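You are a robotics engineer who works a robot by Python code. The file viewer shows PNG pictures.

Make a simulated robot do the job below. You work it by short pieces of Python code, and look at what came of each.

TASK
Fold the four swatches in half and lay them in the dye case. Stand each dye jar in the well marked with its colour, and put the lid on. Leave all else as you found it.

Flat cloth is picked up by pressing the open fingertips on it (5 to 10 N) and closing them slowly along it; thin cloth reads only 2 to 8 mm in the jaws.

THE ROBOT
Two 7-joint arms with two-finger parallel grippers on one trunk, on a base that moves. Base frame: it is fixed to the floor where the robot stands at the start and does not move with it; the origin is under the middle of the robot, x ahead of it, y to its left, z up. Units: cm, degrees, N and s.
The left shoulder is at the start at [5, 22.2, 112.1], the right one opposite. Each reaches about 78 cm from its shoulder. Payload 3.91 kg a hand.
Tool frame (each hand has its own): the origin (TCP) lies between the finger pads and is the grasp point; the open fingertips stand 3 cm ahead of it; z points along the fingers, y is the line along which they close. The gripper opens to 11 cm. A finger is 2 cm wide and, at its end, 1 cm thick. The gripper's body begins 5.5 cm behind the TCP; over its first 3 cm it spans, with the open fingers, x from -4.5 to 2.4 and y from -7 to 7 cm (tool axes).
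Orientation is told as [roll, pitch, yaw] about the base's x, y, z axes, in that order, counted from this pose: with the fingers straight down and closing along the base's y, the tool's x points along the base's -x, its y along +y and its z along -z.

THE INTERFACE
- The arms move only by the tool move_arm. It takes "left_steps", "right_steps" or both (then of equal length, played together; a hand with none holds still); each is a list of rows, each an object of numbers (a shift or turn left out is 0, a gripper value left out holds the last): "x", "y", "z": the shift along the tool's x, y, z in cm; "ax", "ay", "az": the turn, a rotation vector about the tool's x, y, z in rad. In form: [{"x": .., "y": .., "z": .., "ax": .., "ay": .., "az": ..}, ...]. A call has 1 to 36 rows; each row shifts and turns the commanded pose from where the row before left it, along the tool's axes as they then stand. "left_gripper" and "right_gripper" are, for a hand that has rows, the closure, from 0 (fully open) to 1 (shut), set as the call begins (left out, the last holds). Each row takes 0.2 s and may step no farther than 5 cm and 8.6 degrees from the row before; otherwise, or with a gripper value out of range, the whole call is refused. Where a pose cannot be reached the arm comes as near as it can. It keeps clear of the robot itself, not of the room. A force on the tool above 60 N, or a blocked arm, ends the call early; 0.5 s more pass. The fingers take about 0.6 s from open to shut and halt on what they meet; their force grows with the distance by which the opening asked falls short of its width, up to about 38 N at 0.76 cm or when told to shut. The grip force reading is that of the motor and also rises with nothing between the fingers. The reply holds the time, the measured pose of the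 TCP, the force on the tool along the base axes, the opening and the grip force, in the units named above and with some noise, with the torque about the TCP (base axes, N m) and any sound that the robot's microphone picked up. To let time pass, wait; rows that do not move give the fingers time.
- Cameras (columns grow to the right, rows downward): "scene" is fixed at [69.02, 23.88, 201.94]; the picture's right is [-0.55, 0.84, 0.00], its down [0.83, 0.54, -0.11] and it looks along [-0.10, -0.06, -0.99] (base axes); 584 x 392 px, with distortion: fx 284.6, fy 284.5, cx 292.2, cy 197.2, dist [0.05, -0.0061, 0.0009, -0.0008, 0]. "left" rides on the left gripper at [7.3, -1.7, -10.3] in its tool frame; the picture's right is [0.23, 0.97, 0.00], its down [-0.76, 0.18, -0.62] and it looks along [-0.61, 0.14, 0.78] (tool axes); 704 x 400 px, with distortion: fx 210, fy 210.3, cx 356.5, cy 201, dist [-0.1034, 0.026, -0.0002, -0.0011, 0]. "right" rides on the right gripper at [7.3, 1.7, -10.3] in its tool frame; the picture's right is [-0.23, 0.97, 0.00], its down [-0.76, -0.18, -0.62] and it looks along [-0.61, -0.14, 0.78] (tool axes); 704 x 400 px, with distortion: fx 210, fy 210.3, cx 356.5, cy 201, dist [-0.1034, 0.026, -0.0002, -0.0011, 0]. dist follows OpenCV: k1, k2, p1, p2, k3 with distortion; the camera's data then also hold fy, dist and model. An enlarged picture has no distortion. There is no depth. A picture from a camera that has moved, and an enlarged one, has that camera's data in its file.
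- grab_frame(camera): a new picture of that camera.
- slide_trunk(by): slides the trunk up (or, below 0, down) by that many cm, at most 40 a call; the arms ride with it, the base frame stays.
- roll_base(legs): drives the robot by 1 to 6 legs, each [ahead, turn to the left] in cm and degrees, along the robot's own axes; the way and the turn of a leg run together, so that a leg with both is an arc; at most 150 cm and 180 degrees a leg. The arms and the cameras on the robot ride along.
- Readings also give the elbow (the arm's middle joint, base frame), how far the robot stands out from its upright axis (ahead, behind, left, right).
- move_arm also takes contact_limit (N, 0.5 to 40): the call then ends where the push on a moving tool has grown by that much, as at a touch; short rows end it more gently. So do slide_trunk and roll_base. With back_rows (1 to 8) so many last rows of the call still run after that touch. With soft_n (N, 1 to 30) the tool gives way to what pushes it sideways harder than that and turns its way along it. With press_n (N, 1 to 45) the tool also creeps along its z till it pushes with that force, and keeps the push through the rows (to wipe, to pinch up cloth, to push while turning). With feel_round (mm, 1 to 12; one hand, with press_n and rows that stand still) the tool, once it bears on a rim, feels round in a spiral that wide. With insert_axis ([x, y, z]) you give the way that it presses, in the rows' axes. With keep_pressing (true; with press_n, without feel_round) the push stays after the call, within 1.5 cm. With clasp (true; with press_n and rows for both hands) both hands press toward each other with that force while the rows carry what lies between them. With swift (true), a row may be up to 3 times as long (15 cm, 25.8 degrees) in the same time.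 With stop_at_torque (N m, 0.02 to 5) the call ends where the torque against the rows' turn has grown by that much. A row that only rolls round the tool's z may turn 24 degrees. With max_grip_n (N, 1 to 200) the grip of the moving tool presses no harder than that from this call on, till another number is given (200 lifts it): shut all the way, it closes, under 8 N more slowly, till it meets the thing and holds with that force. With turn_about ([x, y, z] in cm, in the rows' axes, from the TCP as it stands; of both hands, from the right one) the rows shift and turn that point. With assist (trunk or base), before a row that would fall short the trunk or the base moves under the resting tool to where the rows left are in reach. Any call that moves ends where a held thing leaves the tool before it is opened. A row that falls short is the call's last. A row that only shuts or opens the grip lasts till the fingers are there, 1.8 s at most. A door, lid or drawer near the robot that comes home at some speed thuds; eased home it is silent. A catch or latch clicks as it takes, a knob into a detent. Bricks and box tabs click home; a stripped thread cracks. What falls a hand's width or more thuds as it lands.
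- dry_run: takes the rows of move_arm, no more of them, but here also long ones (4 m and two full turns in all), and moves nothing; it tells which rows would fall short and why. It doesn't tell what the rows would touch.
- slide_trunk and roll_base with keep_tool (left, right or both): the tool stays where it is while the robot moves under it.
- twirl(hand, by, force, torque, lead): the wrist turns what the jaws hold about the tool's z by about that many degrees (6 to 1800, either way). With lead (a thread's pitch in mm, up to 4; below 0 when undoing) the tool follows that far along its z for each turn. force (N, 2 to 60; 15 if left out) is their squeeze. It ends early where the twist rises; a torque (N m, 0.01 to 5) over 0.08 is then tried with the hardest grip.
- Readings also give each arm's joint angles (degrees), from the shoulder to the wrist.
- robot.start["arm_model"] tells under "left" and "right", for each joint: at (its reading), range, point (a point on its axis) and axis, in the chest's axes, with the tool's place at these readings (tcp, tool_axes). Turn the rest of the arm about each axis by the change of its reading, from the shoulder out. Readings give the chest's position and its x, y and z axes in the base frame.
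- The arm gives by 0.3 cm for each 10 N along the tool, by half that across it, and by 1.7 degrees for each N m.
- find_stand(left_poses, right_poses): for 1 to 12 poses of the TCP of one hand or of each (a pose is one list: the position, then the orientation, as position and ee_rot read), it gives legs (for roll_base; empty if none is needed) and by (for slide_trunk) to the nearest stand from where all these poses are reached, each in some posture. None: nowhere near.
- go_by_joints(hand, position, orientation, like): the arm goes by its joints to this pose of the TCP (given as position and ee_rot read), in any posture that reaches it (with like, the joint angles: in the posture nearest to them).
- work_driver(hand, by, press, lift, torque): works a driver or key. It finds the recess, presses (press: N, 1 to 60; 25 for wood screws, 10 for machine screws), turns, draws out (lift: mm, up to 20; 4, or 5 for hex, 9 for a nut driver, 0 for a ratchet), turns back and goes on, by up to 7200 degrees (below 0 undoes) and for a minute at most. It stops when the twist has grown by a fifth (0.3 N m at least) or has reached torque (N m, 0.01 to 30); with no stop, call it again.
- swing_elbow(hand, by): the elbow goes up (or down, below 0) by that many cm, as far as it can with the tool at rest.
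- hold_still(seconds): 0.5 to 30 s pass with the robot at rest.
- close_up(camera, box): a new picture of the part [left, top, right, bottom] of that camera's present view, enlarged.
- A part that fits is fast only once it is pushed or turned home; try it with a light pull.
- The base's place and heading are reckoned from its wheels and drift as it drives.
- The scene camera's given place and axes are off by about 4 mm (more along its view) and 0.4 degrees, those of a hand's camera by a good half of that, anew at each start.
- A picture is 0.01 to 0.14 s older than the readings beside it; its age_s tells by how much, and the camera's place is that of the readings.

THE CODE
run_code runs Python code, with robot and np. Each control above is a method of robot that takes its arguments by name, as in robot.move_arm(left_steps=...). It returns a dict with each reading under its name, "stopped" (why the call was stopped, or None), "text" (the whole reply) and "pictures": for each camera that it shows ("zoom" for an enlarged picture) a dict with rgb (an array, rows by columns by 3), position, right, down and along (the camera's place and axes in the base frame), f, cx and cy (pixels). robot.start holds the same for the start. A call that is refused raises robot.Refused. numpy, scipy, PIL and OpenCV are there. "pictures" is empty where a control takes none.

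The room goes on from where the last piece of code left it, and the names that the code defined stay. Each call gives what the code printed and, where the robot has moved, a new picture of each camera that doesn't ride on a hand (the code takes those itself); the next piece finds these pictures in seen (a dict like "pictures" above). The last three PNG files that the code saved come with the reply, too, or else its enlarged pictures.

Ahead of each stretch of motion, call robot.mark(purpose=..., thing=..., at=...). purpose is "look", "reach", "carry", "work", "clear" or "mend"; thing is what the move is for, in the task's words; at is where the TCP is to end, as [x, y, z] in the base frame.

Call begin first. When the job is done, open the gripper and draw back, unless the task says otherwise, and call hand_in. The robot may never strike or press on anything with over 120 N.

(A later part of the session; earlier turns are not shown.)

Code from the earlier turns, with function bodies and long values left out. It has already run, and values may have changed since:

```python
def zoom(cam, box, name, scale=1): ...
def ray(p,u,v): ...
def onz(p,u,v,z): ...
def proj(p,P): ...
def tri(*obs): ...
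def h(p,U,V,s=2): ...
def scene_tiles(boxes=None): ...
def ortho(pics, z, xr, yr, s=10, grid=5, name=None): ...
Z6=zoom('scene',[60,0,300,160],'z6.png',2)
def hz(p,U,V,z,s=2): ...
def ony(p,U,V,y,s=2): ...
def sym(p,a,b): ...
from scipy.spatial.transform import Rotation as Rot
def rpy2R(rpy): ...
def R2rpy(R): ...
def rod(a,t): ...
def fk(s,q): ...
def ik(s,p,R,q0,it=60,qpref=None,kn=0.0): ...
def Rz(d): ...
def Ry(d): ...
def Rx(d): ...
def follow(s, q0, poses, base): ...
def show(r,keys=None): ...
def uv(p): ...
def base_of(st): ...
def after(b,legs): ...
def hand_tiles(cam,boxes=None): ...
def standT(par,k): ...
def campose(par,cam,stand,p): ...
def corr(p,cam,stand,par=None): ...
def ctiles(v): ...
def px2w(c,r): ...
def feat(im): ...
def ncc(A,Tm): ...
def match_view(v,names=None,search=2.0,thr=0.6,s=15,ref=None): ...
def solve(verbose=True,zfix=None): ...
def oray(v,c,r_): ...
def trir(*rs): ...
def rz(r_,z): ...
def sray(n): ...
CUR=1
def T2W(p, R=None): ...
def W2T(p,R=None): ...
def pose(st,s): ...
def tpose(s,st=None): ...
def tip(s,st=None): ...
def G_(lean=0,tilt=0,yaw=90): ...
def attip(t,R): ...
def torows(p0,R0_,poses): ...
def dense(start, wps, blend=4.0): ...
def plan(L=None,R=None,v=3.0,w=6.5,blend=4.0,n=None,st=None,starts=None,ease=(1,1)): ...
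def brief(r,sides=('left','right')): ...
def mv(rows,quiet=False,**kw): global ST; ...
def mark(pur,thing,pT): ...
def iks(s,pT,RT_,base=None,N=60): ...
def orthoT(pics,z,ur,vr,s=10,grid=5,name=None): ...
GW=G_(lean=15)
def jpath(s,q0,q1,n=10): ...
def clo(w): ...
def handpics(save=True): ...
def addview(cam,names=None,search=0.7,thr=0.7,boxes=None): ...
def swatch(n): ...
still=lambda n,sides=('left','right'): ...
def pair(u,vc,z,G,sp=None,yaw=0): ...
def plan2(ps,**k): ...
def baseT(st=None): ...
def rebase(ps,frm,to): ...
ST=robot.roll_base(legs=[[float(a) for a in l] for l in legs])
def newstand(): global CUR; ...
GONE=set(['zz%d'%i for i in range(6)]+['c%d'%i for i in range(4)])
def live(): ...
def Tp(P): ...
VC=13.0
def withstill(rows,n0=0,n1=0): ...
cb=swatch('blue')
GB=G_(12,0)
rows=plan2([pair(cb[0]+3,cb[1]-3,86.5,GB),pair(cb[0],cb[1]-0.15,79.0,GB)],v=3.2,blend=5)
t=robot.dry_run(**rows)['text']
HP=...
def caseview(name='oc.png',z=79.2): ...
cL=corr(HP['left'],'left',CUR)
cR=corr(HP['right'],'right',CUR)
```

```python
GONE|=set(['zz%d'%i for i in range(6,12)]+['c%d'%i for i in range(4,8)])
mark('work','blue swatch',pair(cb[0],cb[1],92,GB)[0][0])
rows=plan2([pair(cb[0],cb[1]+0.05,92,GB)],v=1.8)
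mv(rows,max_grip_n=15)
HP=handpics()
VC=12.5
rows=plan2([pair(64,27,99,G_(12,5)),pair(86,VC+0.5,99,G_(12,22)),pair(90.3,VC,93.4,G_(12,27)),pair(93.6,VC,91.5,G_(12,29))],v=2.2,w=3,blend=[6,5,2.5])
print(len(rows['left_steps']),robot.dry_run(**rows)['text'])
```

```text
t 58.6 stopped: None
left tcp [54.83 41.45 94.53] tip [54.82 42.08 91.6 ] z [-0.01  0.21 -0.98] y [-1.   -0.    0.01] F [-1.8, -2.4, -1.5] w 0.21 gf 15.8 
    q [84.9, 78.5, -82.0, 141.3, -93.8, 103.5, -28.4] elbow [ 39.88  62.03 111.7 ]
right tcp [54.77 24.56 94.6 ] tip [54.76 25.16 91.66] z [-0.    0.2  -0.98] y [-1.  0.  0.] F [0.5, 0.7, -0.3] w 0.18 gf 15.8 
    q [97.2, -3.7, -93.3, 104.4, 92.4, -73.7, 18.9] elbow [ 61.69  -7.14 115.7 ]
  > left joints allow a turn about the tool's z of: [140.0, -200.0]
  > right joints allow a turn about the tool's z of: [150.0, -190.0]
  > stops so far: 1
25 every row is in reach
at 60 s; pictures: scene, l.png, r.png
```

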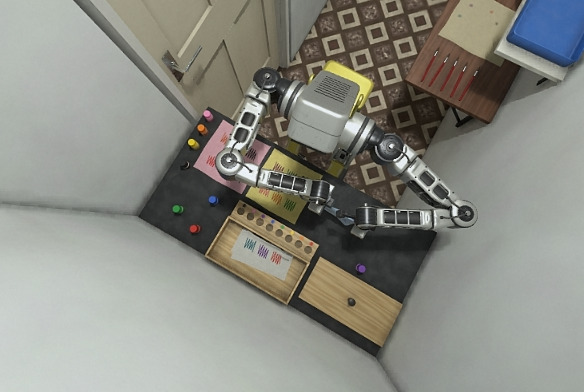

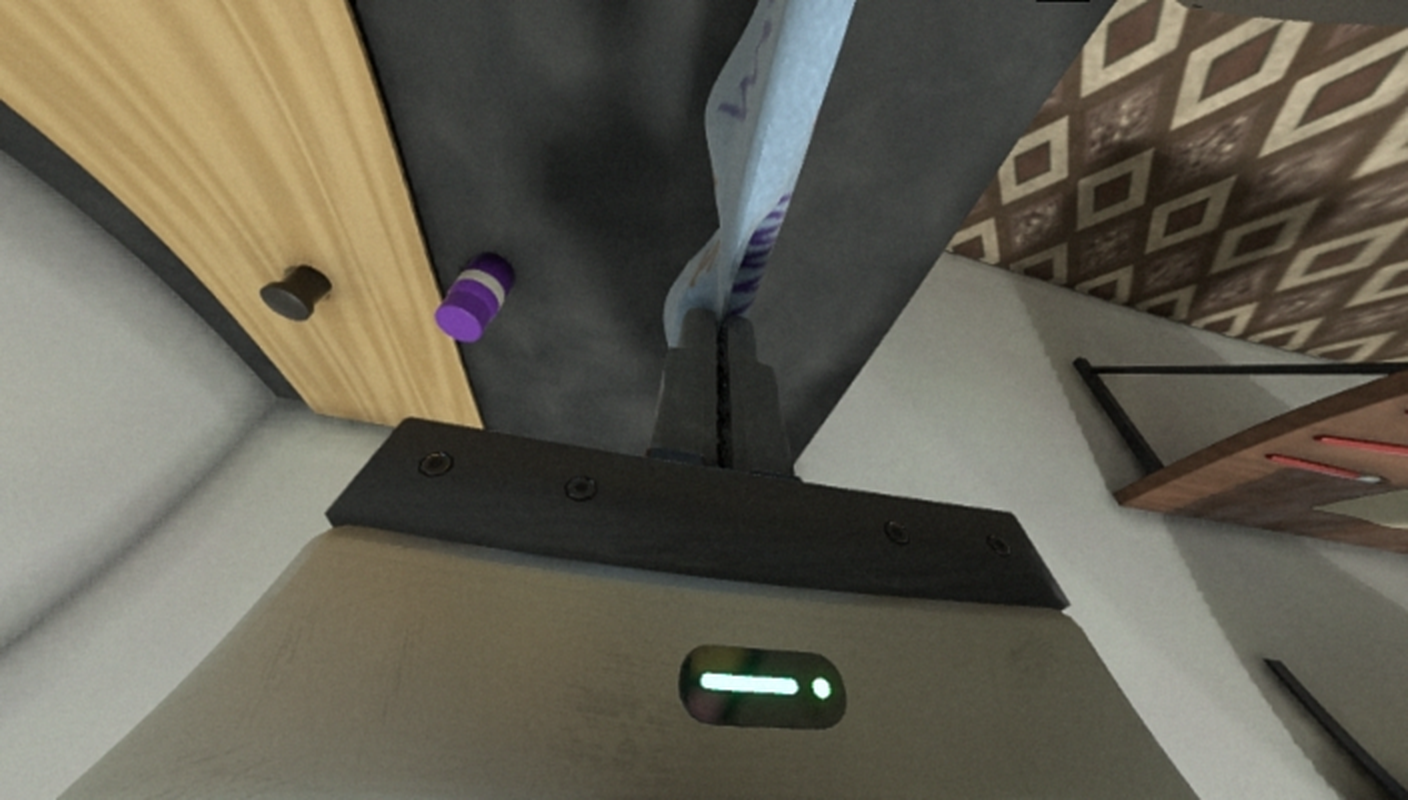

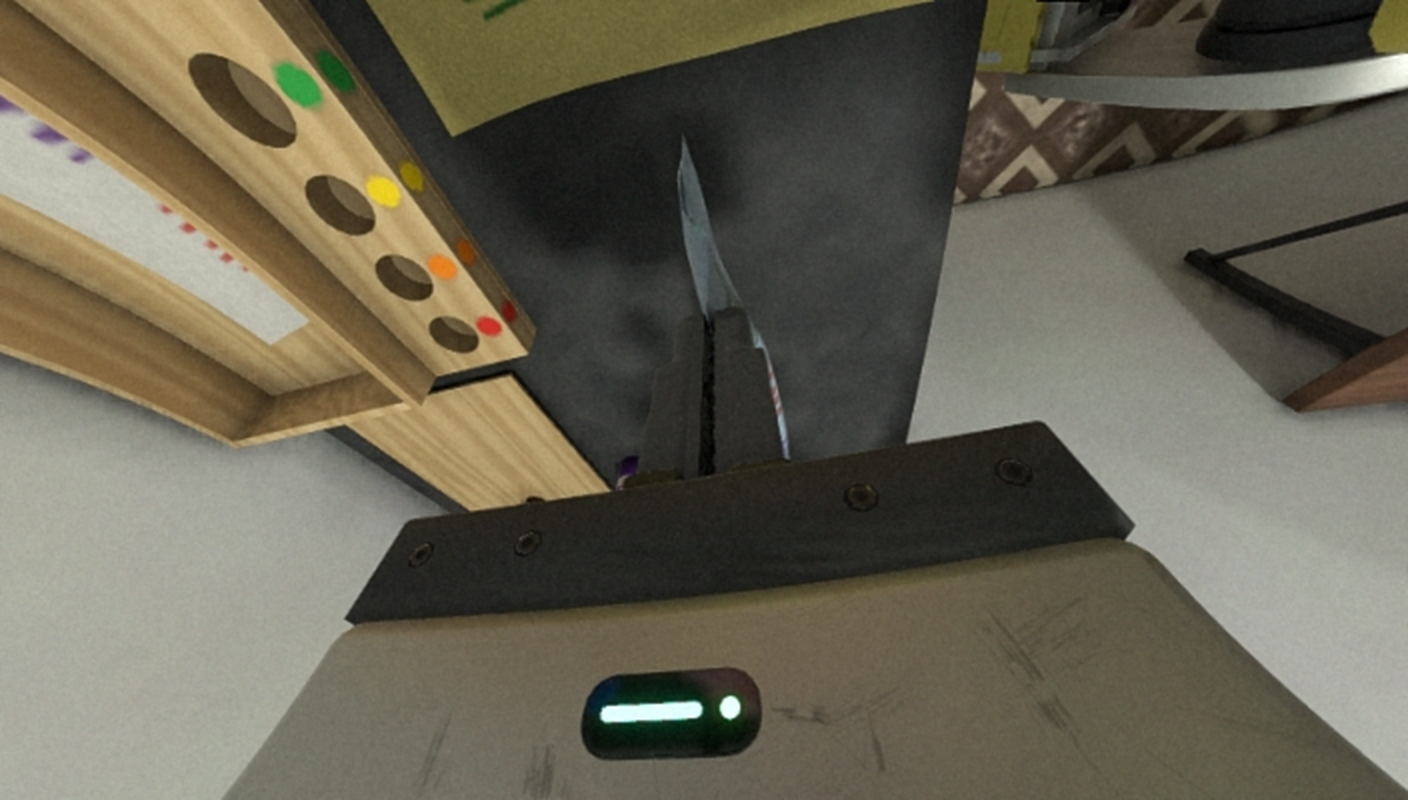

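```python
def plan(L=None,R=None,v=3.0,w=6.5,blend=4.0,n=None,st=None,starts=None,ease=(1,1)):
    D={}
    for s,wp in (('left',L),('right',R)):
        if wp: D[s]=dense((starts or {}).get(s) or tpose(s,st),wp,blend)
    N=len(next(iter(D.values()))[0])-1
    if hasattr(v,'__len__'): v=np.interp((np.arange(N)+0.5)/100,np.arange(len(v))+0.5,v)
    cost=np.max([np.maximum(np.linalg.norm(np.diff(p,axis=0),axis=1)/v,np.degrees((r_[1:]*r_[:-1].inv()).magnitude())/w) for p,r_ in D.values()],axis=0)
    cum=np.r_[0,np.cumsum(cost+1e-9)]
    if n is None: n=max(2,int(np.ceil(cum[-1]+ease[0]+ease[1])))
    sp=np.ones(n)
    if n>=5:
        if ease[0]: sp[:2]*=[0.3,0.7]
        if ease[1]: sp[-2:]*=[0.7,0.3]
    ss=np.cumsum(sp)/sp.sum()*cum[-1]; idx=np.interp(ss,cum,np.arange(len(cum)))
    out={};PS={}
    for s,(p,r_) in D.items():
        ps=[]
        for x in idx:
            i=min(int(x),len(p)-2); f=x-i
            ps.append((p[i]*(1-f)+p[i+1]*f,(Rot.from_rotvec(f*(r_[i+1]*r_[i].inv()).as_rotvec())*r_[i]).as_matrix()))
        out[s+'_steps']=torows(p[0],r_[0].as_matrix(),ps); PS[s]=ps
    plan.last=PS
    return out
def go(rows,**kw):
    t=robot.dry_run(**rows)['text']
    if not t.startswith('every'): raise RuntimeError(t)
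    return mv(rows,**kw)
mark('carry','blue swatch',pair(82,VC,81,GB)[0][0])
rows=plan2([pair(64,27,99,G_(12,5)),pair(86,VC+0.5,99,G_(12,22)),pair(90.6,VC,94.3,G_(12,27)),pair(93.7,VC,92.4,G_(12,29))],v=[2.4,2.6,1.6,1.1],w=3,blend=[6,5,2.5])
go(rows)
HP=handpics()
```

```text
t 65.4 stopped: None
left tcp [92.3  20.36 95.04] tip [93.73 20.98 92.48] z [ 0.48  0.21 -0.85] y [-0.87 -0.   -0.49] F [-2.1, -0.1, -1.3] w 0.21 gf 15.6 
    q [92.8, 8.2, -97.7, 54.9, -113.6, 75.6, -35.7] elbow [ 61.8   35.74 113.3 ]
right tcp [92.37  3.5  94.9 ] tip [93.78  4.15 92.34] z [ 0.47  0.22 -0.85] y [-0.88  0.   -0.48] F [1.8, -2.1, 0.8] w 0.18 gf 14.8 
    q [90.2, 19.4, -92.6, 62.8, 79.8, -58.5, -46.0] elbow [ 61.21 -19.04 112.1 ]
  > left joints allow a turn about the tool's z of: [130.0, -220.0]
  > right joints allow a turn about the tool's z of: [220.0, -120.0]
  > stops so far: 1
at 66 s; pictures: scene, l.png, r.png
```

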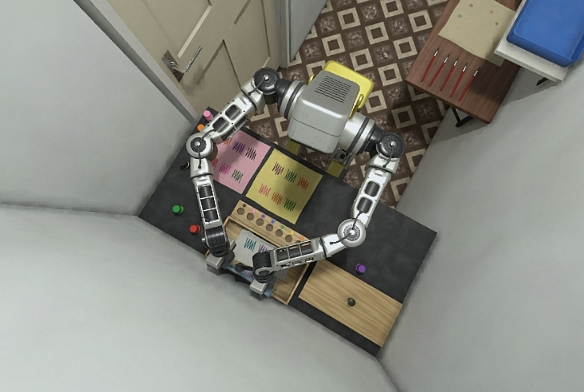

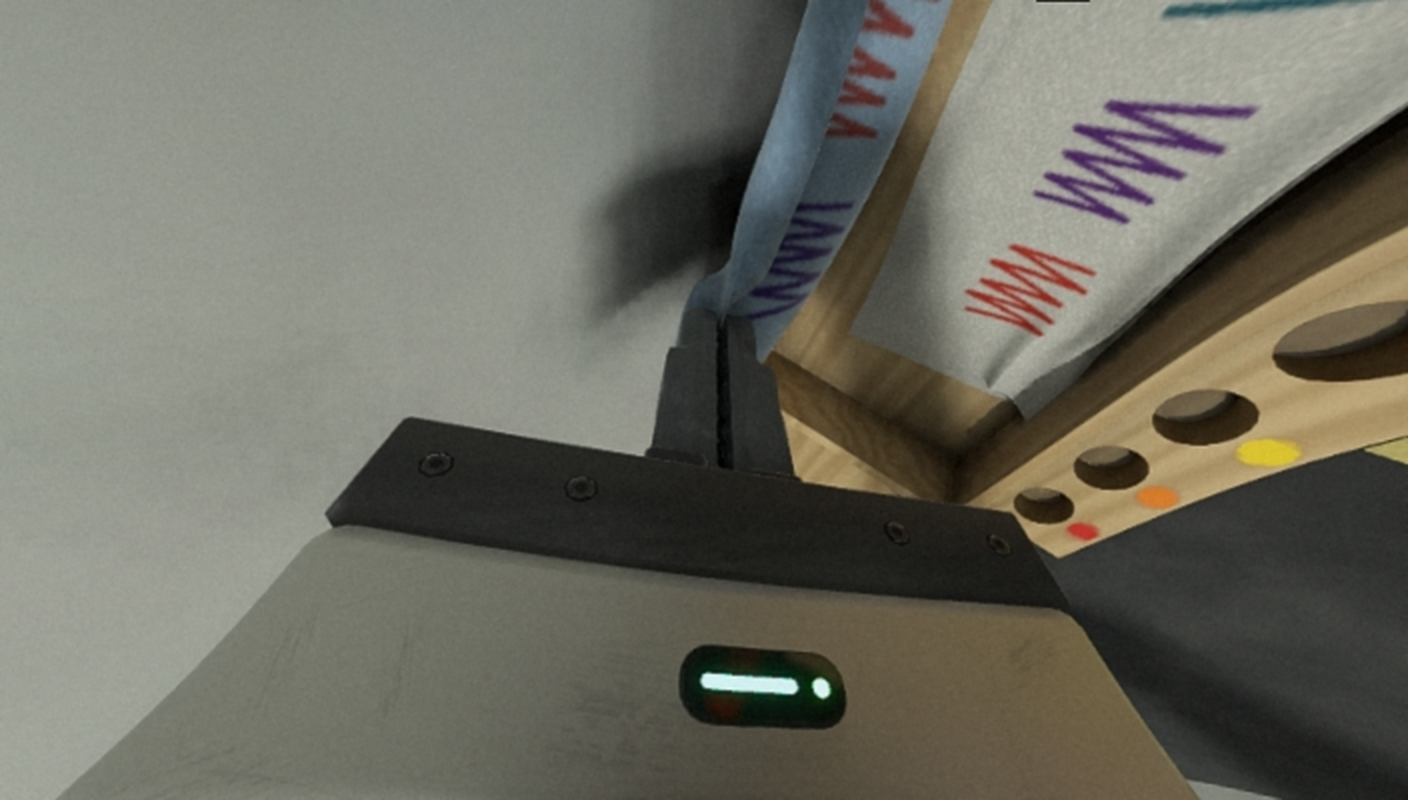

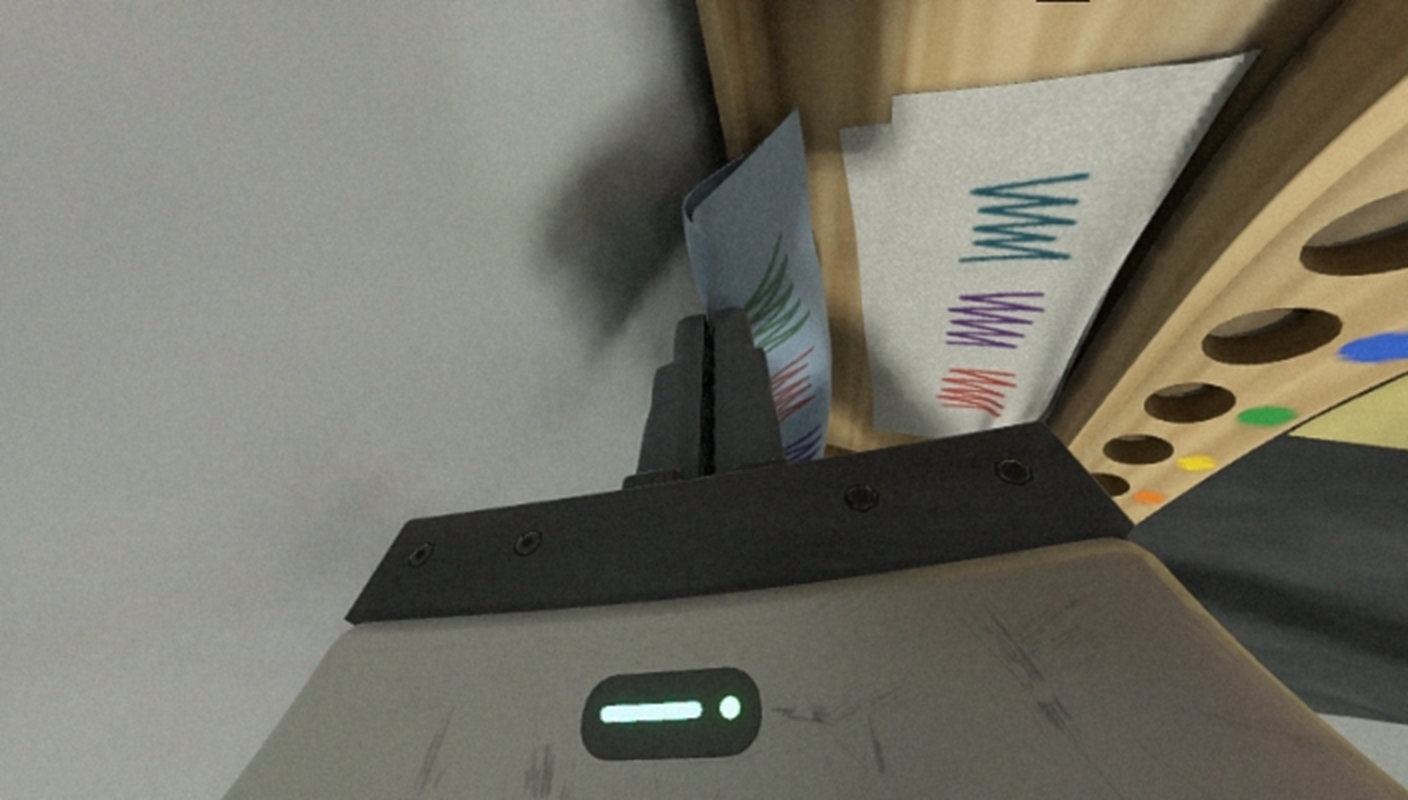

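```python
def layrows(lean,VC,zf=0.0,uend=81.7):
    return plan2([pair(93.3,VC,91.0+zf*0.5,G_(lean,28)),pair(91.3,VC,89.1+zf*0.5,G_(lean,26)),pair(86.6,VC,85.7+zf,G_(lean,18)),pair(uend+0.9,VC,82.4+zf,G_(lean,6)),pair(uend,VC,80.9+zf,G_(lean,1))],v=1.05,w=3.5,blend=[1,2,2.5,1])
go(layrows(12,VC))
HP=handpics()
_=caseview()
```

```text
t 70.0 stopped: None
left tcp [81.54 20.37 83.81] tip [81.59 20.99 80.88] z [ 0.02  0.21 -0.98] y [-1.    0.   -0.02] F [0.2, -1.7, -0.8] w 0.21 gf 16.0 
    q [82.5, 9.9, -98.0, 59.2, -100.1, 87.0, -39.4] elbow [ 61.46  36.57 108.3 ]
right tcp [81.68  3.43 83.8 ] tip [81.74  4.04 80.86] z [ 0.02  0.2  -0.98] y [-1.   -0.   -0.02] F [1.0, -0.5, -0.1] w 0.18 gf 15.2 
    q [80.3, 21.0, -93.4, 66.9, 91.8, -70.9, -45.1] elbow [ 60.56 -19.8  107.5 ]
  > left joints allow a turn about the tool's z of: [130.0, -210.0]
  > right joints allow a turn about the tool's z of: [220.0, -120.0]
  > stops so far: 1
at 70 s; pictures: scene, l.png, r.png, oc.png
```

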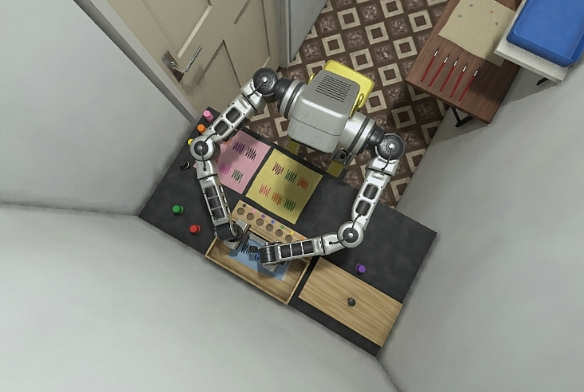

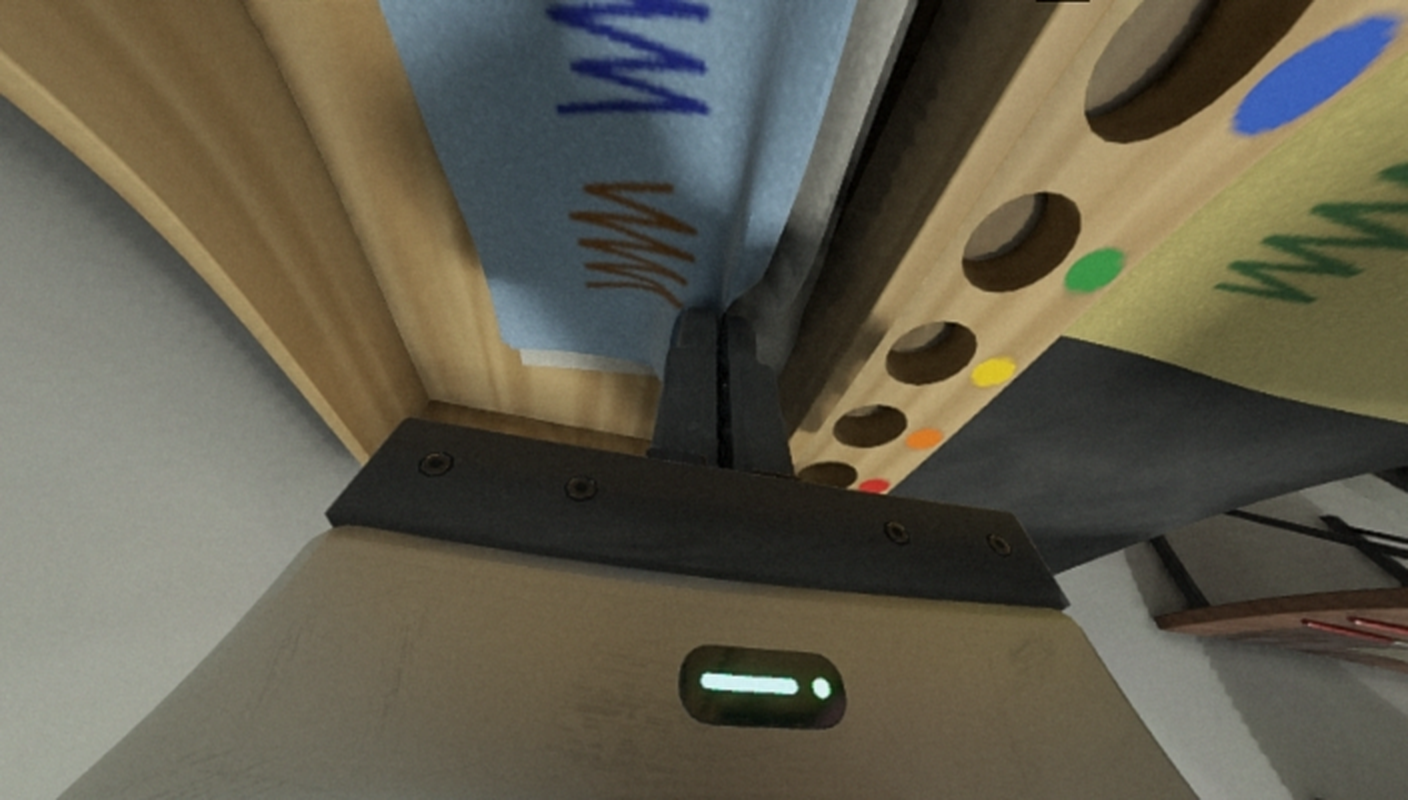

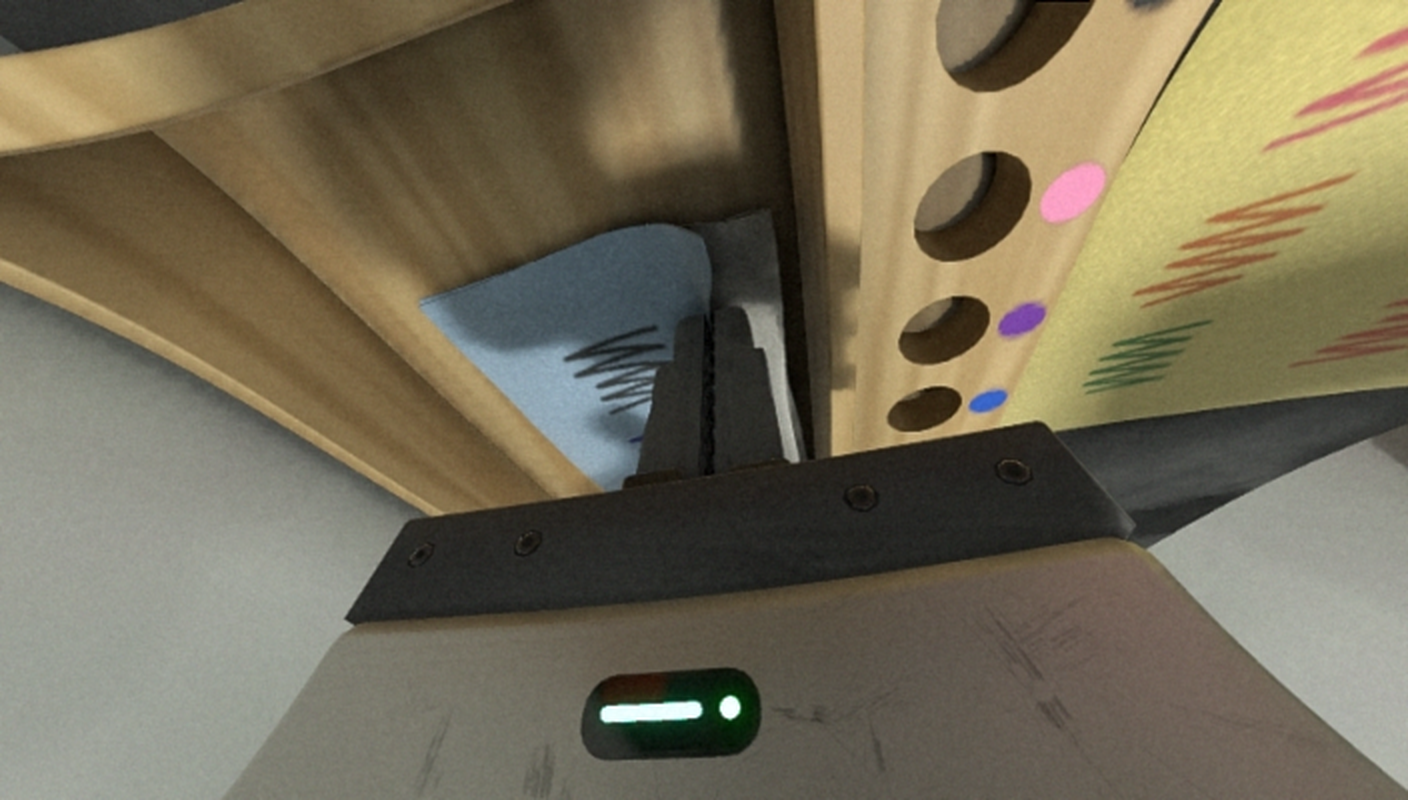

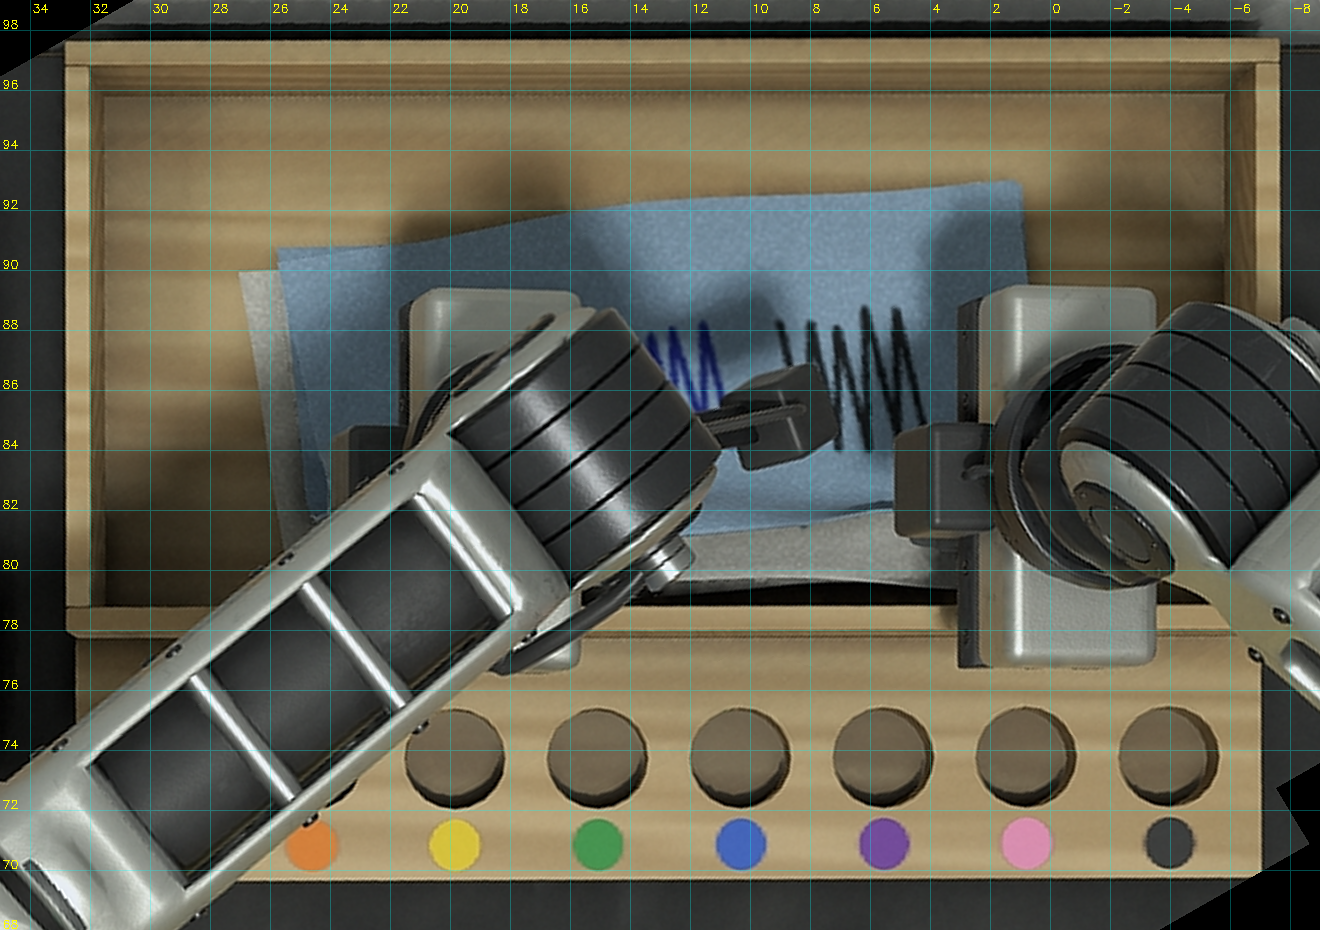

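```python
mark('clear','blue swatch',pair(80,VC,88,GB)[0][0])
rows=plan2([pair(81.2,VC,85.2,G_(12,0)),pair(79.5,VC,88,G_(10,0))],v=2.0,blend=1.5)
go(withstill(rows,2),left_gripper=clo(1.3),right_gripper=clo(1.3))
cZ6=corr(Z6,'scene',0)
def onv(p,U,V,v):
    o,d=ray(*h(p,U,V)); o=Tp(o); d=Tp(d); return o+d*(v-o[1])/d[1]
for v in (-42.5,-43.5,-44.5): print(v,[onv(cZ6,U,V,v) for U,V in ((300,250),(335,250),(395,250))])
cy=swatch('yellow'); print(cy)
for lean in (12,0,-12):
    ps=pair(cy[0],cy[1],78.4,G_(lean,0))
    for s,p in zip(('left','right'),ps):
        o=follow(s,ST[s+'_joint angles'],[T2W(*p)],base_of(ST))[0]; print(lean,s,o[0],round(o[1],2),W2T(o[2]))
```

```text
t 72.2 stopped: None
left tcp [79.52 20.42 91.02] tip [79.51 20.94 88.07] z [-0.    0.17 -0.98] y [-1. -0.  0.] F [-0.3, -1.5, -0.8] w 1.29 gf 0.0 
    q [89.4, 15.5, -93.7, 70.5, -94.9, 94.4, -35.1] elbow [ 61.34  39.38 111.6 ]
right tcp [79.49  3.49 90.96] tip [79.49  4.02 88.01] z [-0.    0.18 -0.98] y [-1.  0.  0.] F [0.5, -1.5, -0.6] w 1.29 gf 0.1 
    q [88.7, 24.2, -92.6, 76.3, 95.9, -78.7, -38.0] elbow [ 60.46 -21.39 111.3 ]
  > left joints allow a turn about the tool's z of: [130.0, -210.0]
  > right joints allow a turn about the tool's z of: [210.0, -130.0]
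  > stops so far: 1
-42.5 [array([ 51.17, -42.5 , 131.24]), array([ 49.7, -42.5, 129.3]), array([ 46.98, -42.5 , 125.72])]
-43.5 [array([ 50.87, -43.5 , 130.09]), array([ 49.37, -43.5 , 128.12]), array([ 46.61, -43.5 , 124.48])]
-44.5 [array([ 50.56, -44.5 , 128.94]), array([ 49.04, -44.5 , 126.94]), array([ 46.24, -44.5 , 123.25])]
[54.79  6.7 ]
12 left [  76.94   13.37 -103.56  116.45 -105.74   92.81   15.53] 0.0 [ 60.64  38.4  104.95]
12 right [  76.57   53.94 -106.19  135.44   65.61  -65.36   -4.44] 0.0 [ 50.98 -34.03 107.08]
0 left [  74.75   23.44 -101.3   123.55 -111.37   83.7    12.34] 0.0 [ 59.07  43.44 104.29]
0 right [  81.11   42.16 -109.26  133.2    67.42  -76.67    5.2 ] 0.0 [ 55.48 -29.64 107.79]
-12 left [  70.7    33.96  -98.91  128.57 -116.31   73.16    6.88] 0.0 [ 56.28  48.37 103.24]
-12 right [  83.86   30.25 -111.98  128.48   72.21  -85.89   12.03] 0.0 [ 58.91 -24.44 108.45]
at 72 s; pictures: scene
```

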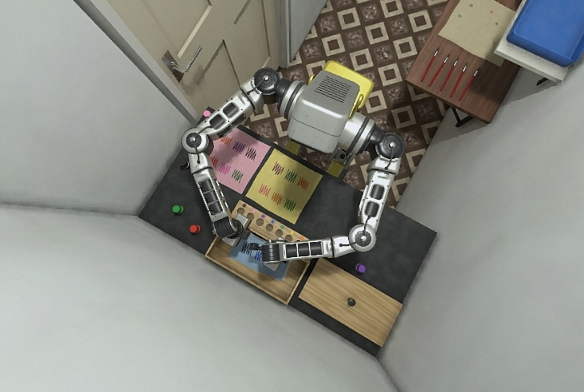

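```python
GY=G_(0,0); SP=16.9
mark('reach','yellow swatch',pair(cy[0],cy[1],78.3,GY)[0][0])
rows=plan2([pair(cy[0]+2,cy[1]+0.5,86.5,GY),pair(cy[0],cy[1],78.8,GY)],v=[3.4,2.4],blend=5)
go(rows,left_gripper=clo(4.6),right_gripper=clo(4.6))
mark('work','yellow swatch',pair(cy[0],cy[1],78.3,GY)[0][0])
mv(still(4),press_n=8,keep_pressing=True)
mv(still(8),press_n=8,left_gripper=1,right_gripper=1,max_grip_n=7.5)
HP=handpics()
_=caseview()
```

```text
t 75.1 stopped: None
left tcp [54.76 15.18 81.74] tip [54.78 15.17 78.74] z [ 0.01 -0.   -1.  ] y [-1.   -0.   -0.01] F [-1.5, 0.0, 0.6] w 4.59 gf 0.1 
    q [76.6, 23.2, -102.5, 124.0, -110.6, 82.6, 13.3] elbow [ 59.29  43.32 105.2 ]
right tcp [54.83 -1.82 81.8 ] tip [54.82 -1.82 78.8 ] z [-0.  0. -1.] y [-1.  0.  0.] F [1.6, -1.2, 0.7] w 4.59 gf 0.1 
    q [82.7, 42.2, -110.1, 133.5, 68.4, -75.9, 5.3] elbow [ 55.5  -29.69 108.5 ]
  > left joints allow a turn about the tool's z of: [190.0, -180.0]
  > right joints allow a turn about the tool's z of: [190.0, -190.0]
  > stops so far: 1
t 76.3 stopped: None
left tcp [54.86 15.2  81.1 ] tip [54.86 15.2  78.1 ] z [ 0.  0. -1.] y [-1.  0.  0.] F [-2.0, 1.0, 11.5] w 4.59 gf 0.1 
    q [75.9, 23.2, -103.1, 123.0, -111.2, 81.9, 12.4] elbow [ 59.19  43.33 104.8 ]
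right tcp [54.78 -1.82 81.16] tip [54.78 -1.81 78.16] z [ 0.  0. -1.] y [-1.  0. -0.] F [1.0, -2.5, 9.1] w 4.59 gf 0.0 
    q [81.7, 42.1, -110.7, 132.9, 67.0, -75.4, 5.4] elbow [ 55.51 -29.59 108.1 ]
  > left joints allow a turn about the tool's z of: [190.0, -180.0]
  > right joints allow a turn about the tool's z of: [190.0, -190.0]
  > stops so far: 1
t 81.5 stopped: None
left tcp [54.74 15.15 81.1 ] tip [54.74 15.13 78.1 ] z [ 0.   -0.01 -1.  ] y [-1. -0. -0.] F [-2.9, -0.6, 8.0] w 0.18 gf 13.6 
    q [75.7, 23.3, -103.0, 123.3, -111.4, 81.9, 12.7] elbow [ 59.19  43.33 104.7 ]
right tcp [54.69 -1.76 81.16] tip [54.69 -1.76 78.16] z [-0. -0. -1.] y [-1.   -0.01  0.  ] F [-1.5, -1.3, 8.1] w 0.21 gf 7.9 
    q [81.7, 41.9, -110.6, 132.9, 67.2, -75.6, 5.1] elbow [ 55.62 -29.49 108.  ]
  > left joints allow a turn about the tool's z of: [190.0, -180.0]
  > right joints allow a turn about the tool's z of: [190.0, -190.0]
  > stops so far: 1
at 82 s; pictures: scene, l.png, r.png, oc.png
```

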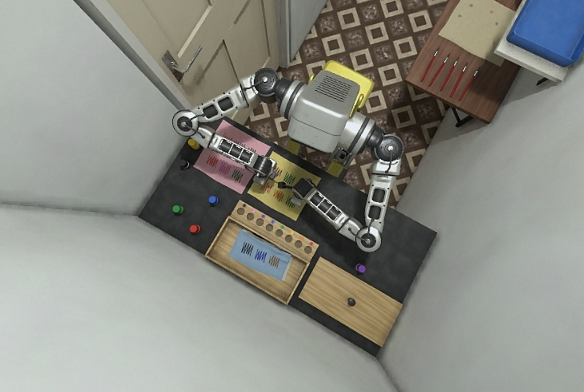

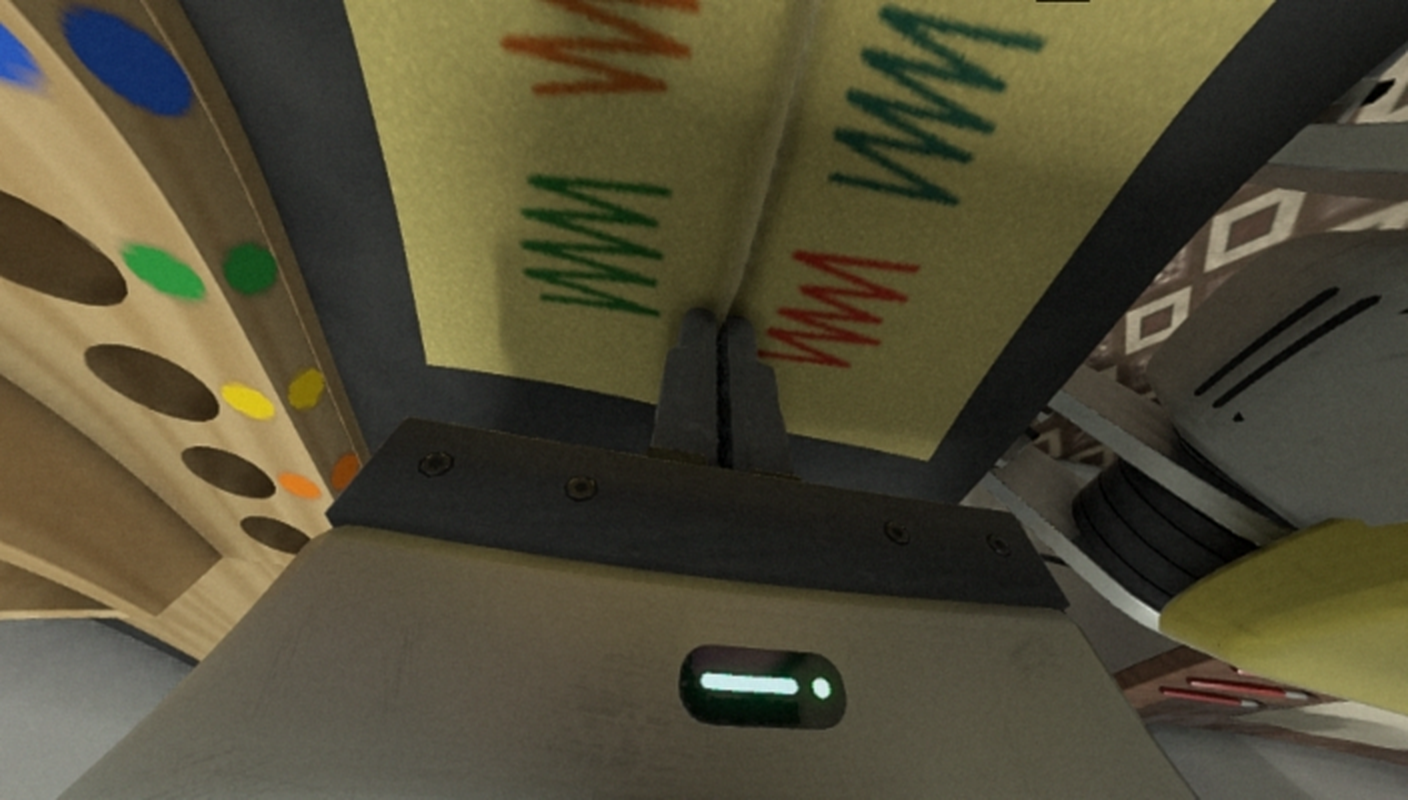

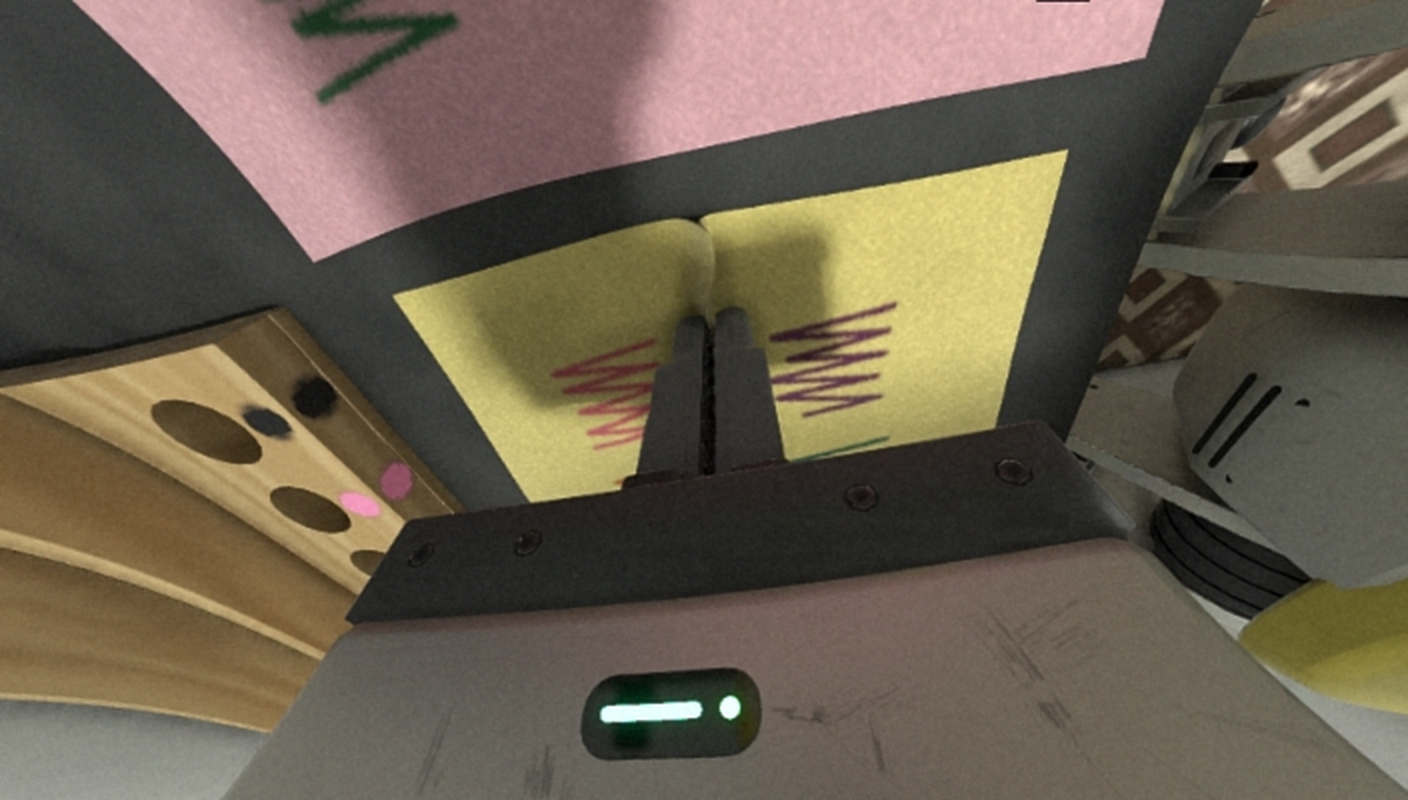

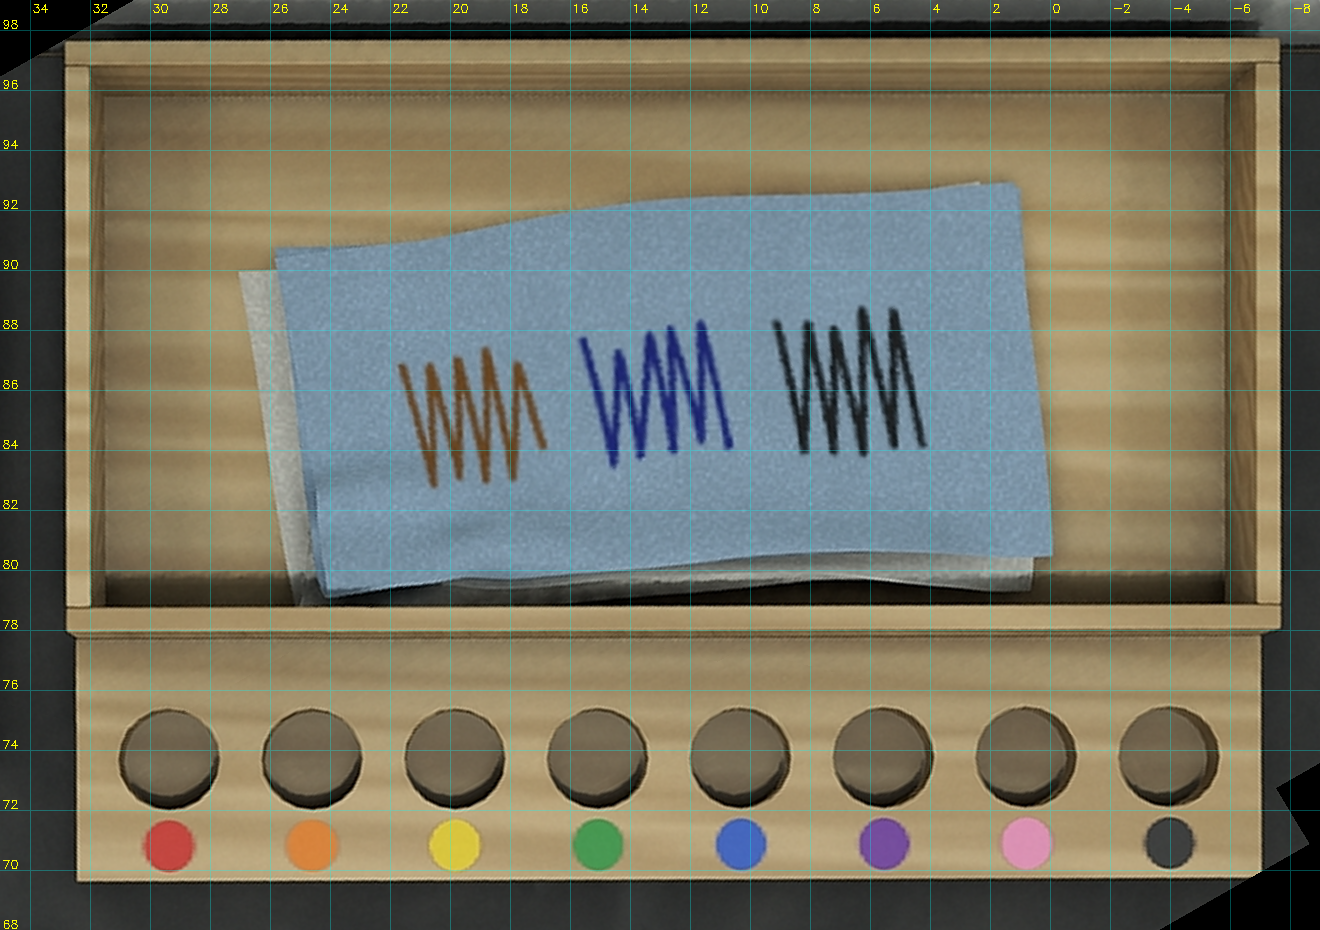

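```python
GONE|=set(['zz%d'%i for i in range(12,18)]+['c%d'%i for i in range(8,12)])
cL=corr(HP['left'],'left',CUR); cR=corr(HP['right'],'right',CUR)
print('left end corners',uv(onz(*h(cL,426,364),78.25)),uv(onz(*h(cL,929,461),78.25)))
print('right end corners',uv(onz(*h(cR,393,295),78.25)),uv(onz(*h(cR,1068,149),78.25)))
VC=13.0
mark('work','yellow swatch',pair(cy[0],cy[1],92,GY)[0][0])
go(plan2([pair(cy[0],cy[1],88,GY),pair(57,cy[1]+0.5,94,GY)],v=1.9,blend=3,ease=(1,0)),max_grip_n=15)
assert min(ST['left_grip_width'],ST['right_grip_width'])>0.1
mark('carry','yellow swatch',pair(82,VC,81,GY)[0][0])
go(plan2([pair(65,9,99,G_(0,6)),pair(86,VC,99,G_(0,22)),pair(90.6,VC,94.7,G_(0,27)),pair(93.7,VC,92.7,G_(0,29))],v=[2.2,2.6,1.6,1.1],w=3,blend=[5,5,2.5]))
HP=handpics()
```

```text
left end corners [65.69 18.94] [43.52 19.31]
right end corners [65.24 -5.9 ] [43.49 -5.63]
t 84.1 stopped: None
left tcp [57.09 15.63 96.76] tip [57.08 15.64 93.76] z [-0.  0. -1.] y [-1.  0.  0.] F [-2.2, -0.9, -0.5] w 0.18 gf 13.4 
    q [91.9, 25.0, -83.8, 124.5, -84.5, 95.0, 9.1] elbow [ 59.85  44.19 113.2 ]
right tcp [57.09 -1.3  96.73] tip [57.08 -1.3  93.73] z [-0.  0. -1.] y [-1.  0.  0.] F [1.4, -2.2, -0.1] w 0.18 gf 15.8 
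    q [101.0, 43.4, -92.6, 133.3, 99.4, -88.2, 0.0] elbow [ 55.08 -30.06 116.3 ]
  > left joints allow a turn about the tool's z of: [180.0, -160.0]
  > right joints allow a turn about the tool's z of: [170.0, -170.0]
  > stops so far: 1
t 89.0 stopped: None
left tcp [92.23 21.48 95.38] tip [93.67 21.48 92.75] z [ 0.48  0.   -0.88] y [-0.88  0.   -0.48] F [-0.1, -0.3, -0.9] w 0.18 gf 13.2 
    q [88.8, 16.9, -87.9, 61.8, -112.9, 70.9, -42.2] elbow [ 61.09  40.2  111.6 ]
right tcp [92.21  4.5  95.33] tip [93.68  4.5  92.71] z [ 0.49 -0.   -0.87] y [-0.87 -0.   -0.49] F [1.9, 0.6, 0.6] w 0.18 gf 15.6 
    q [93.3, 11.8, -97.1, 59.0, 73.1, -67.2, -37.6] elbow [ 61.97 -15.18 113.6 ]
  > left joints allow a turn about the tool's z of: [130.0, -230.0]
  > right joints allow a turn about the tool's z of: [250.0, -130.0]
  > stops so far: 1
at 90 s; pictures: scene, l.png, r.png
```

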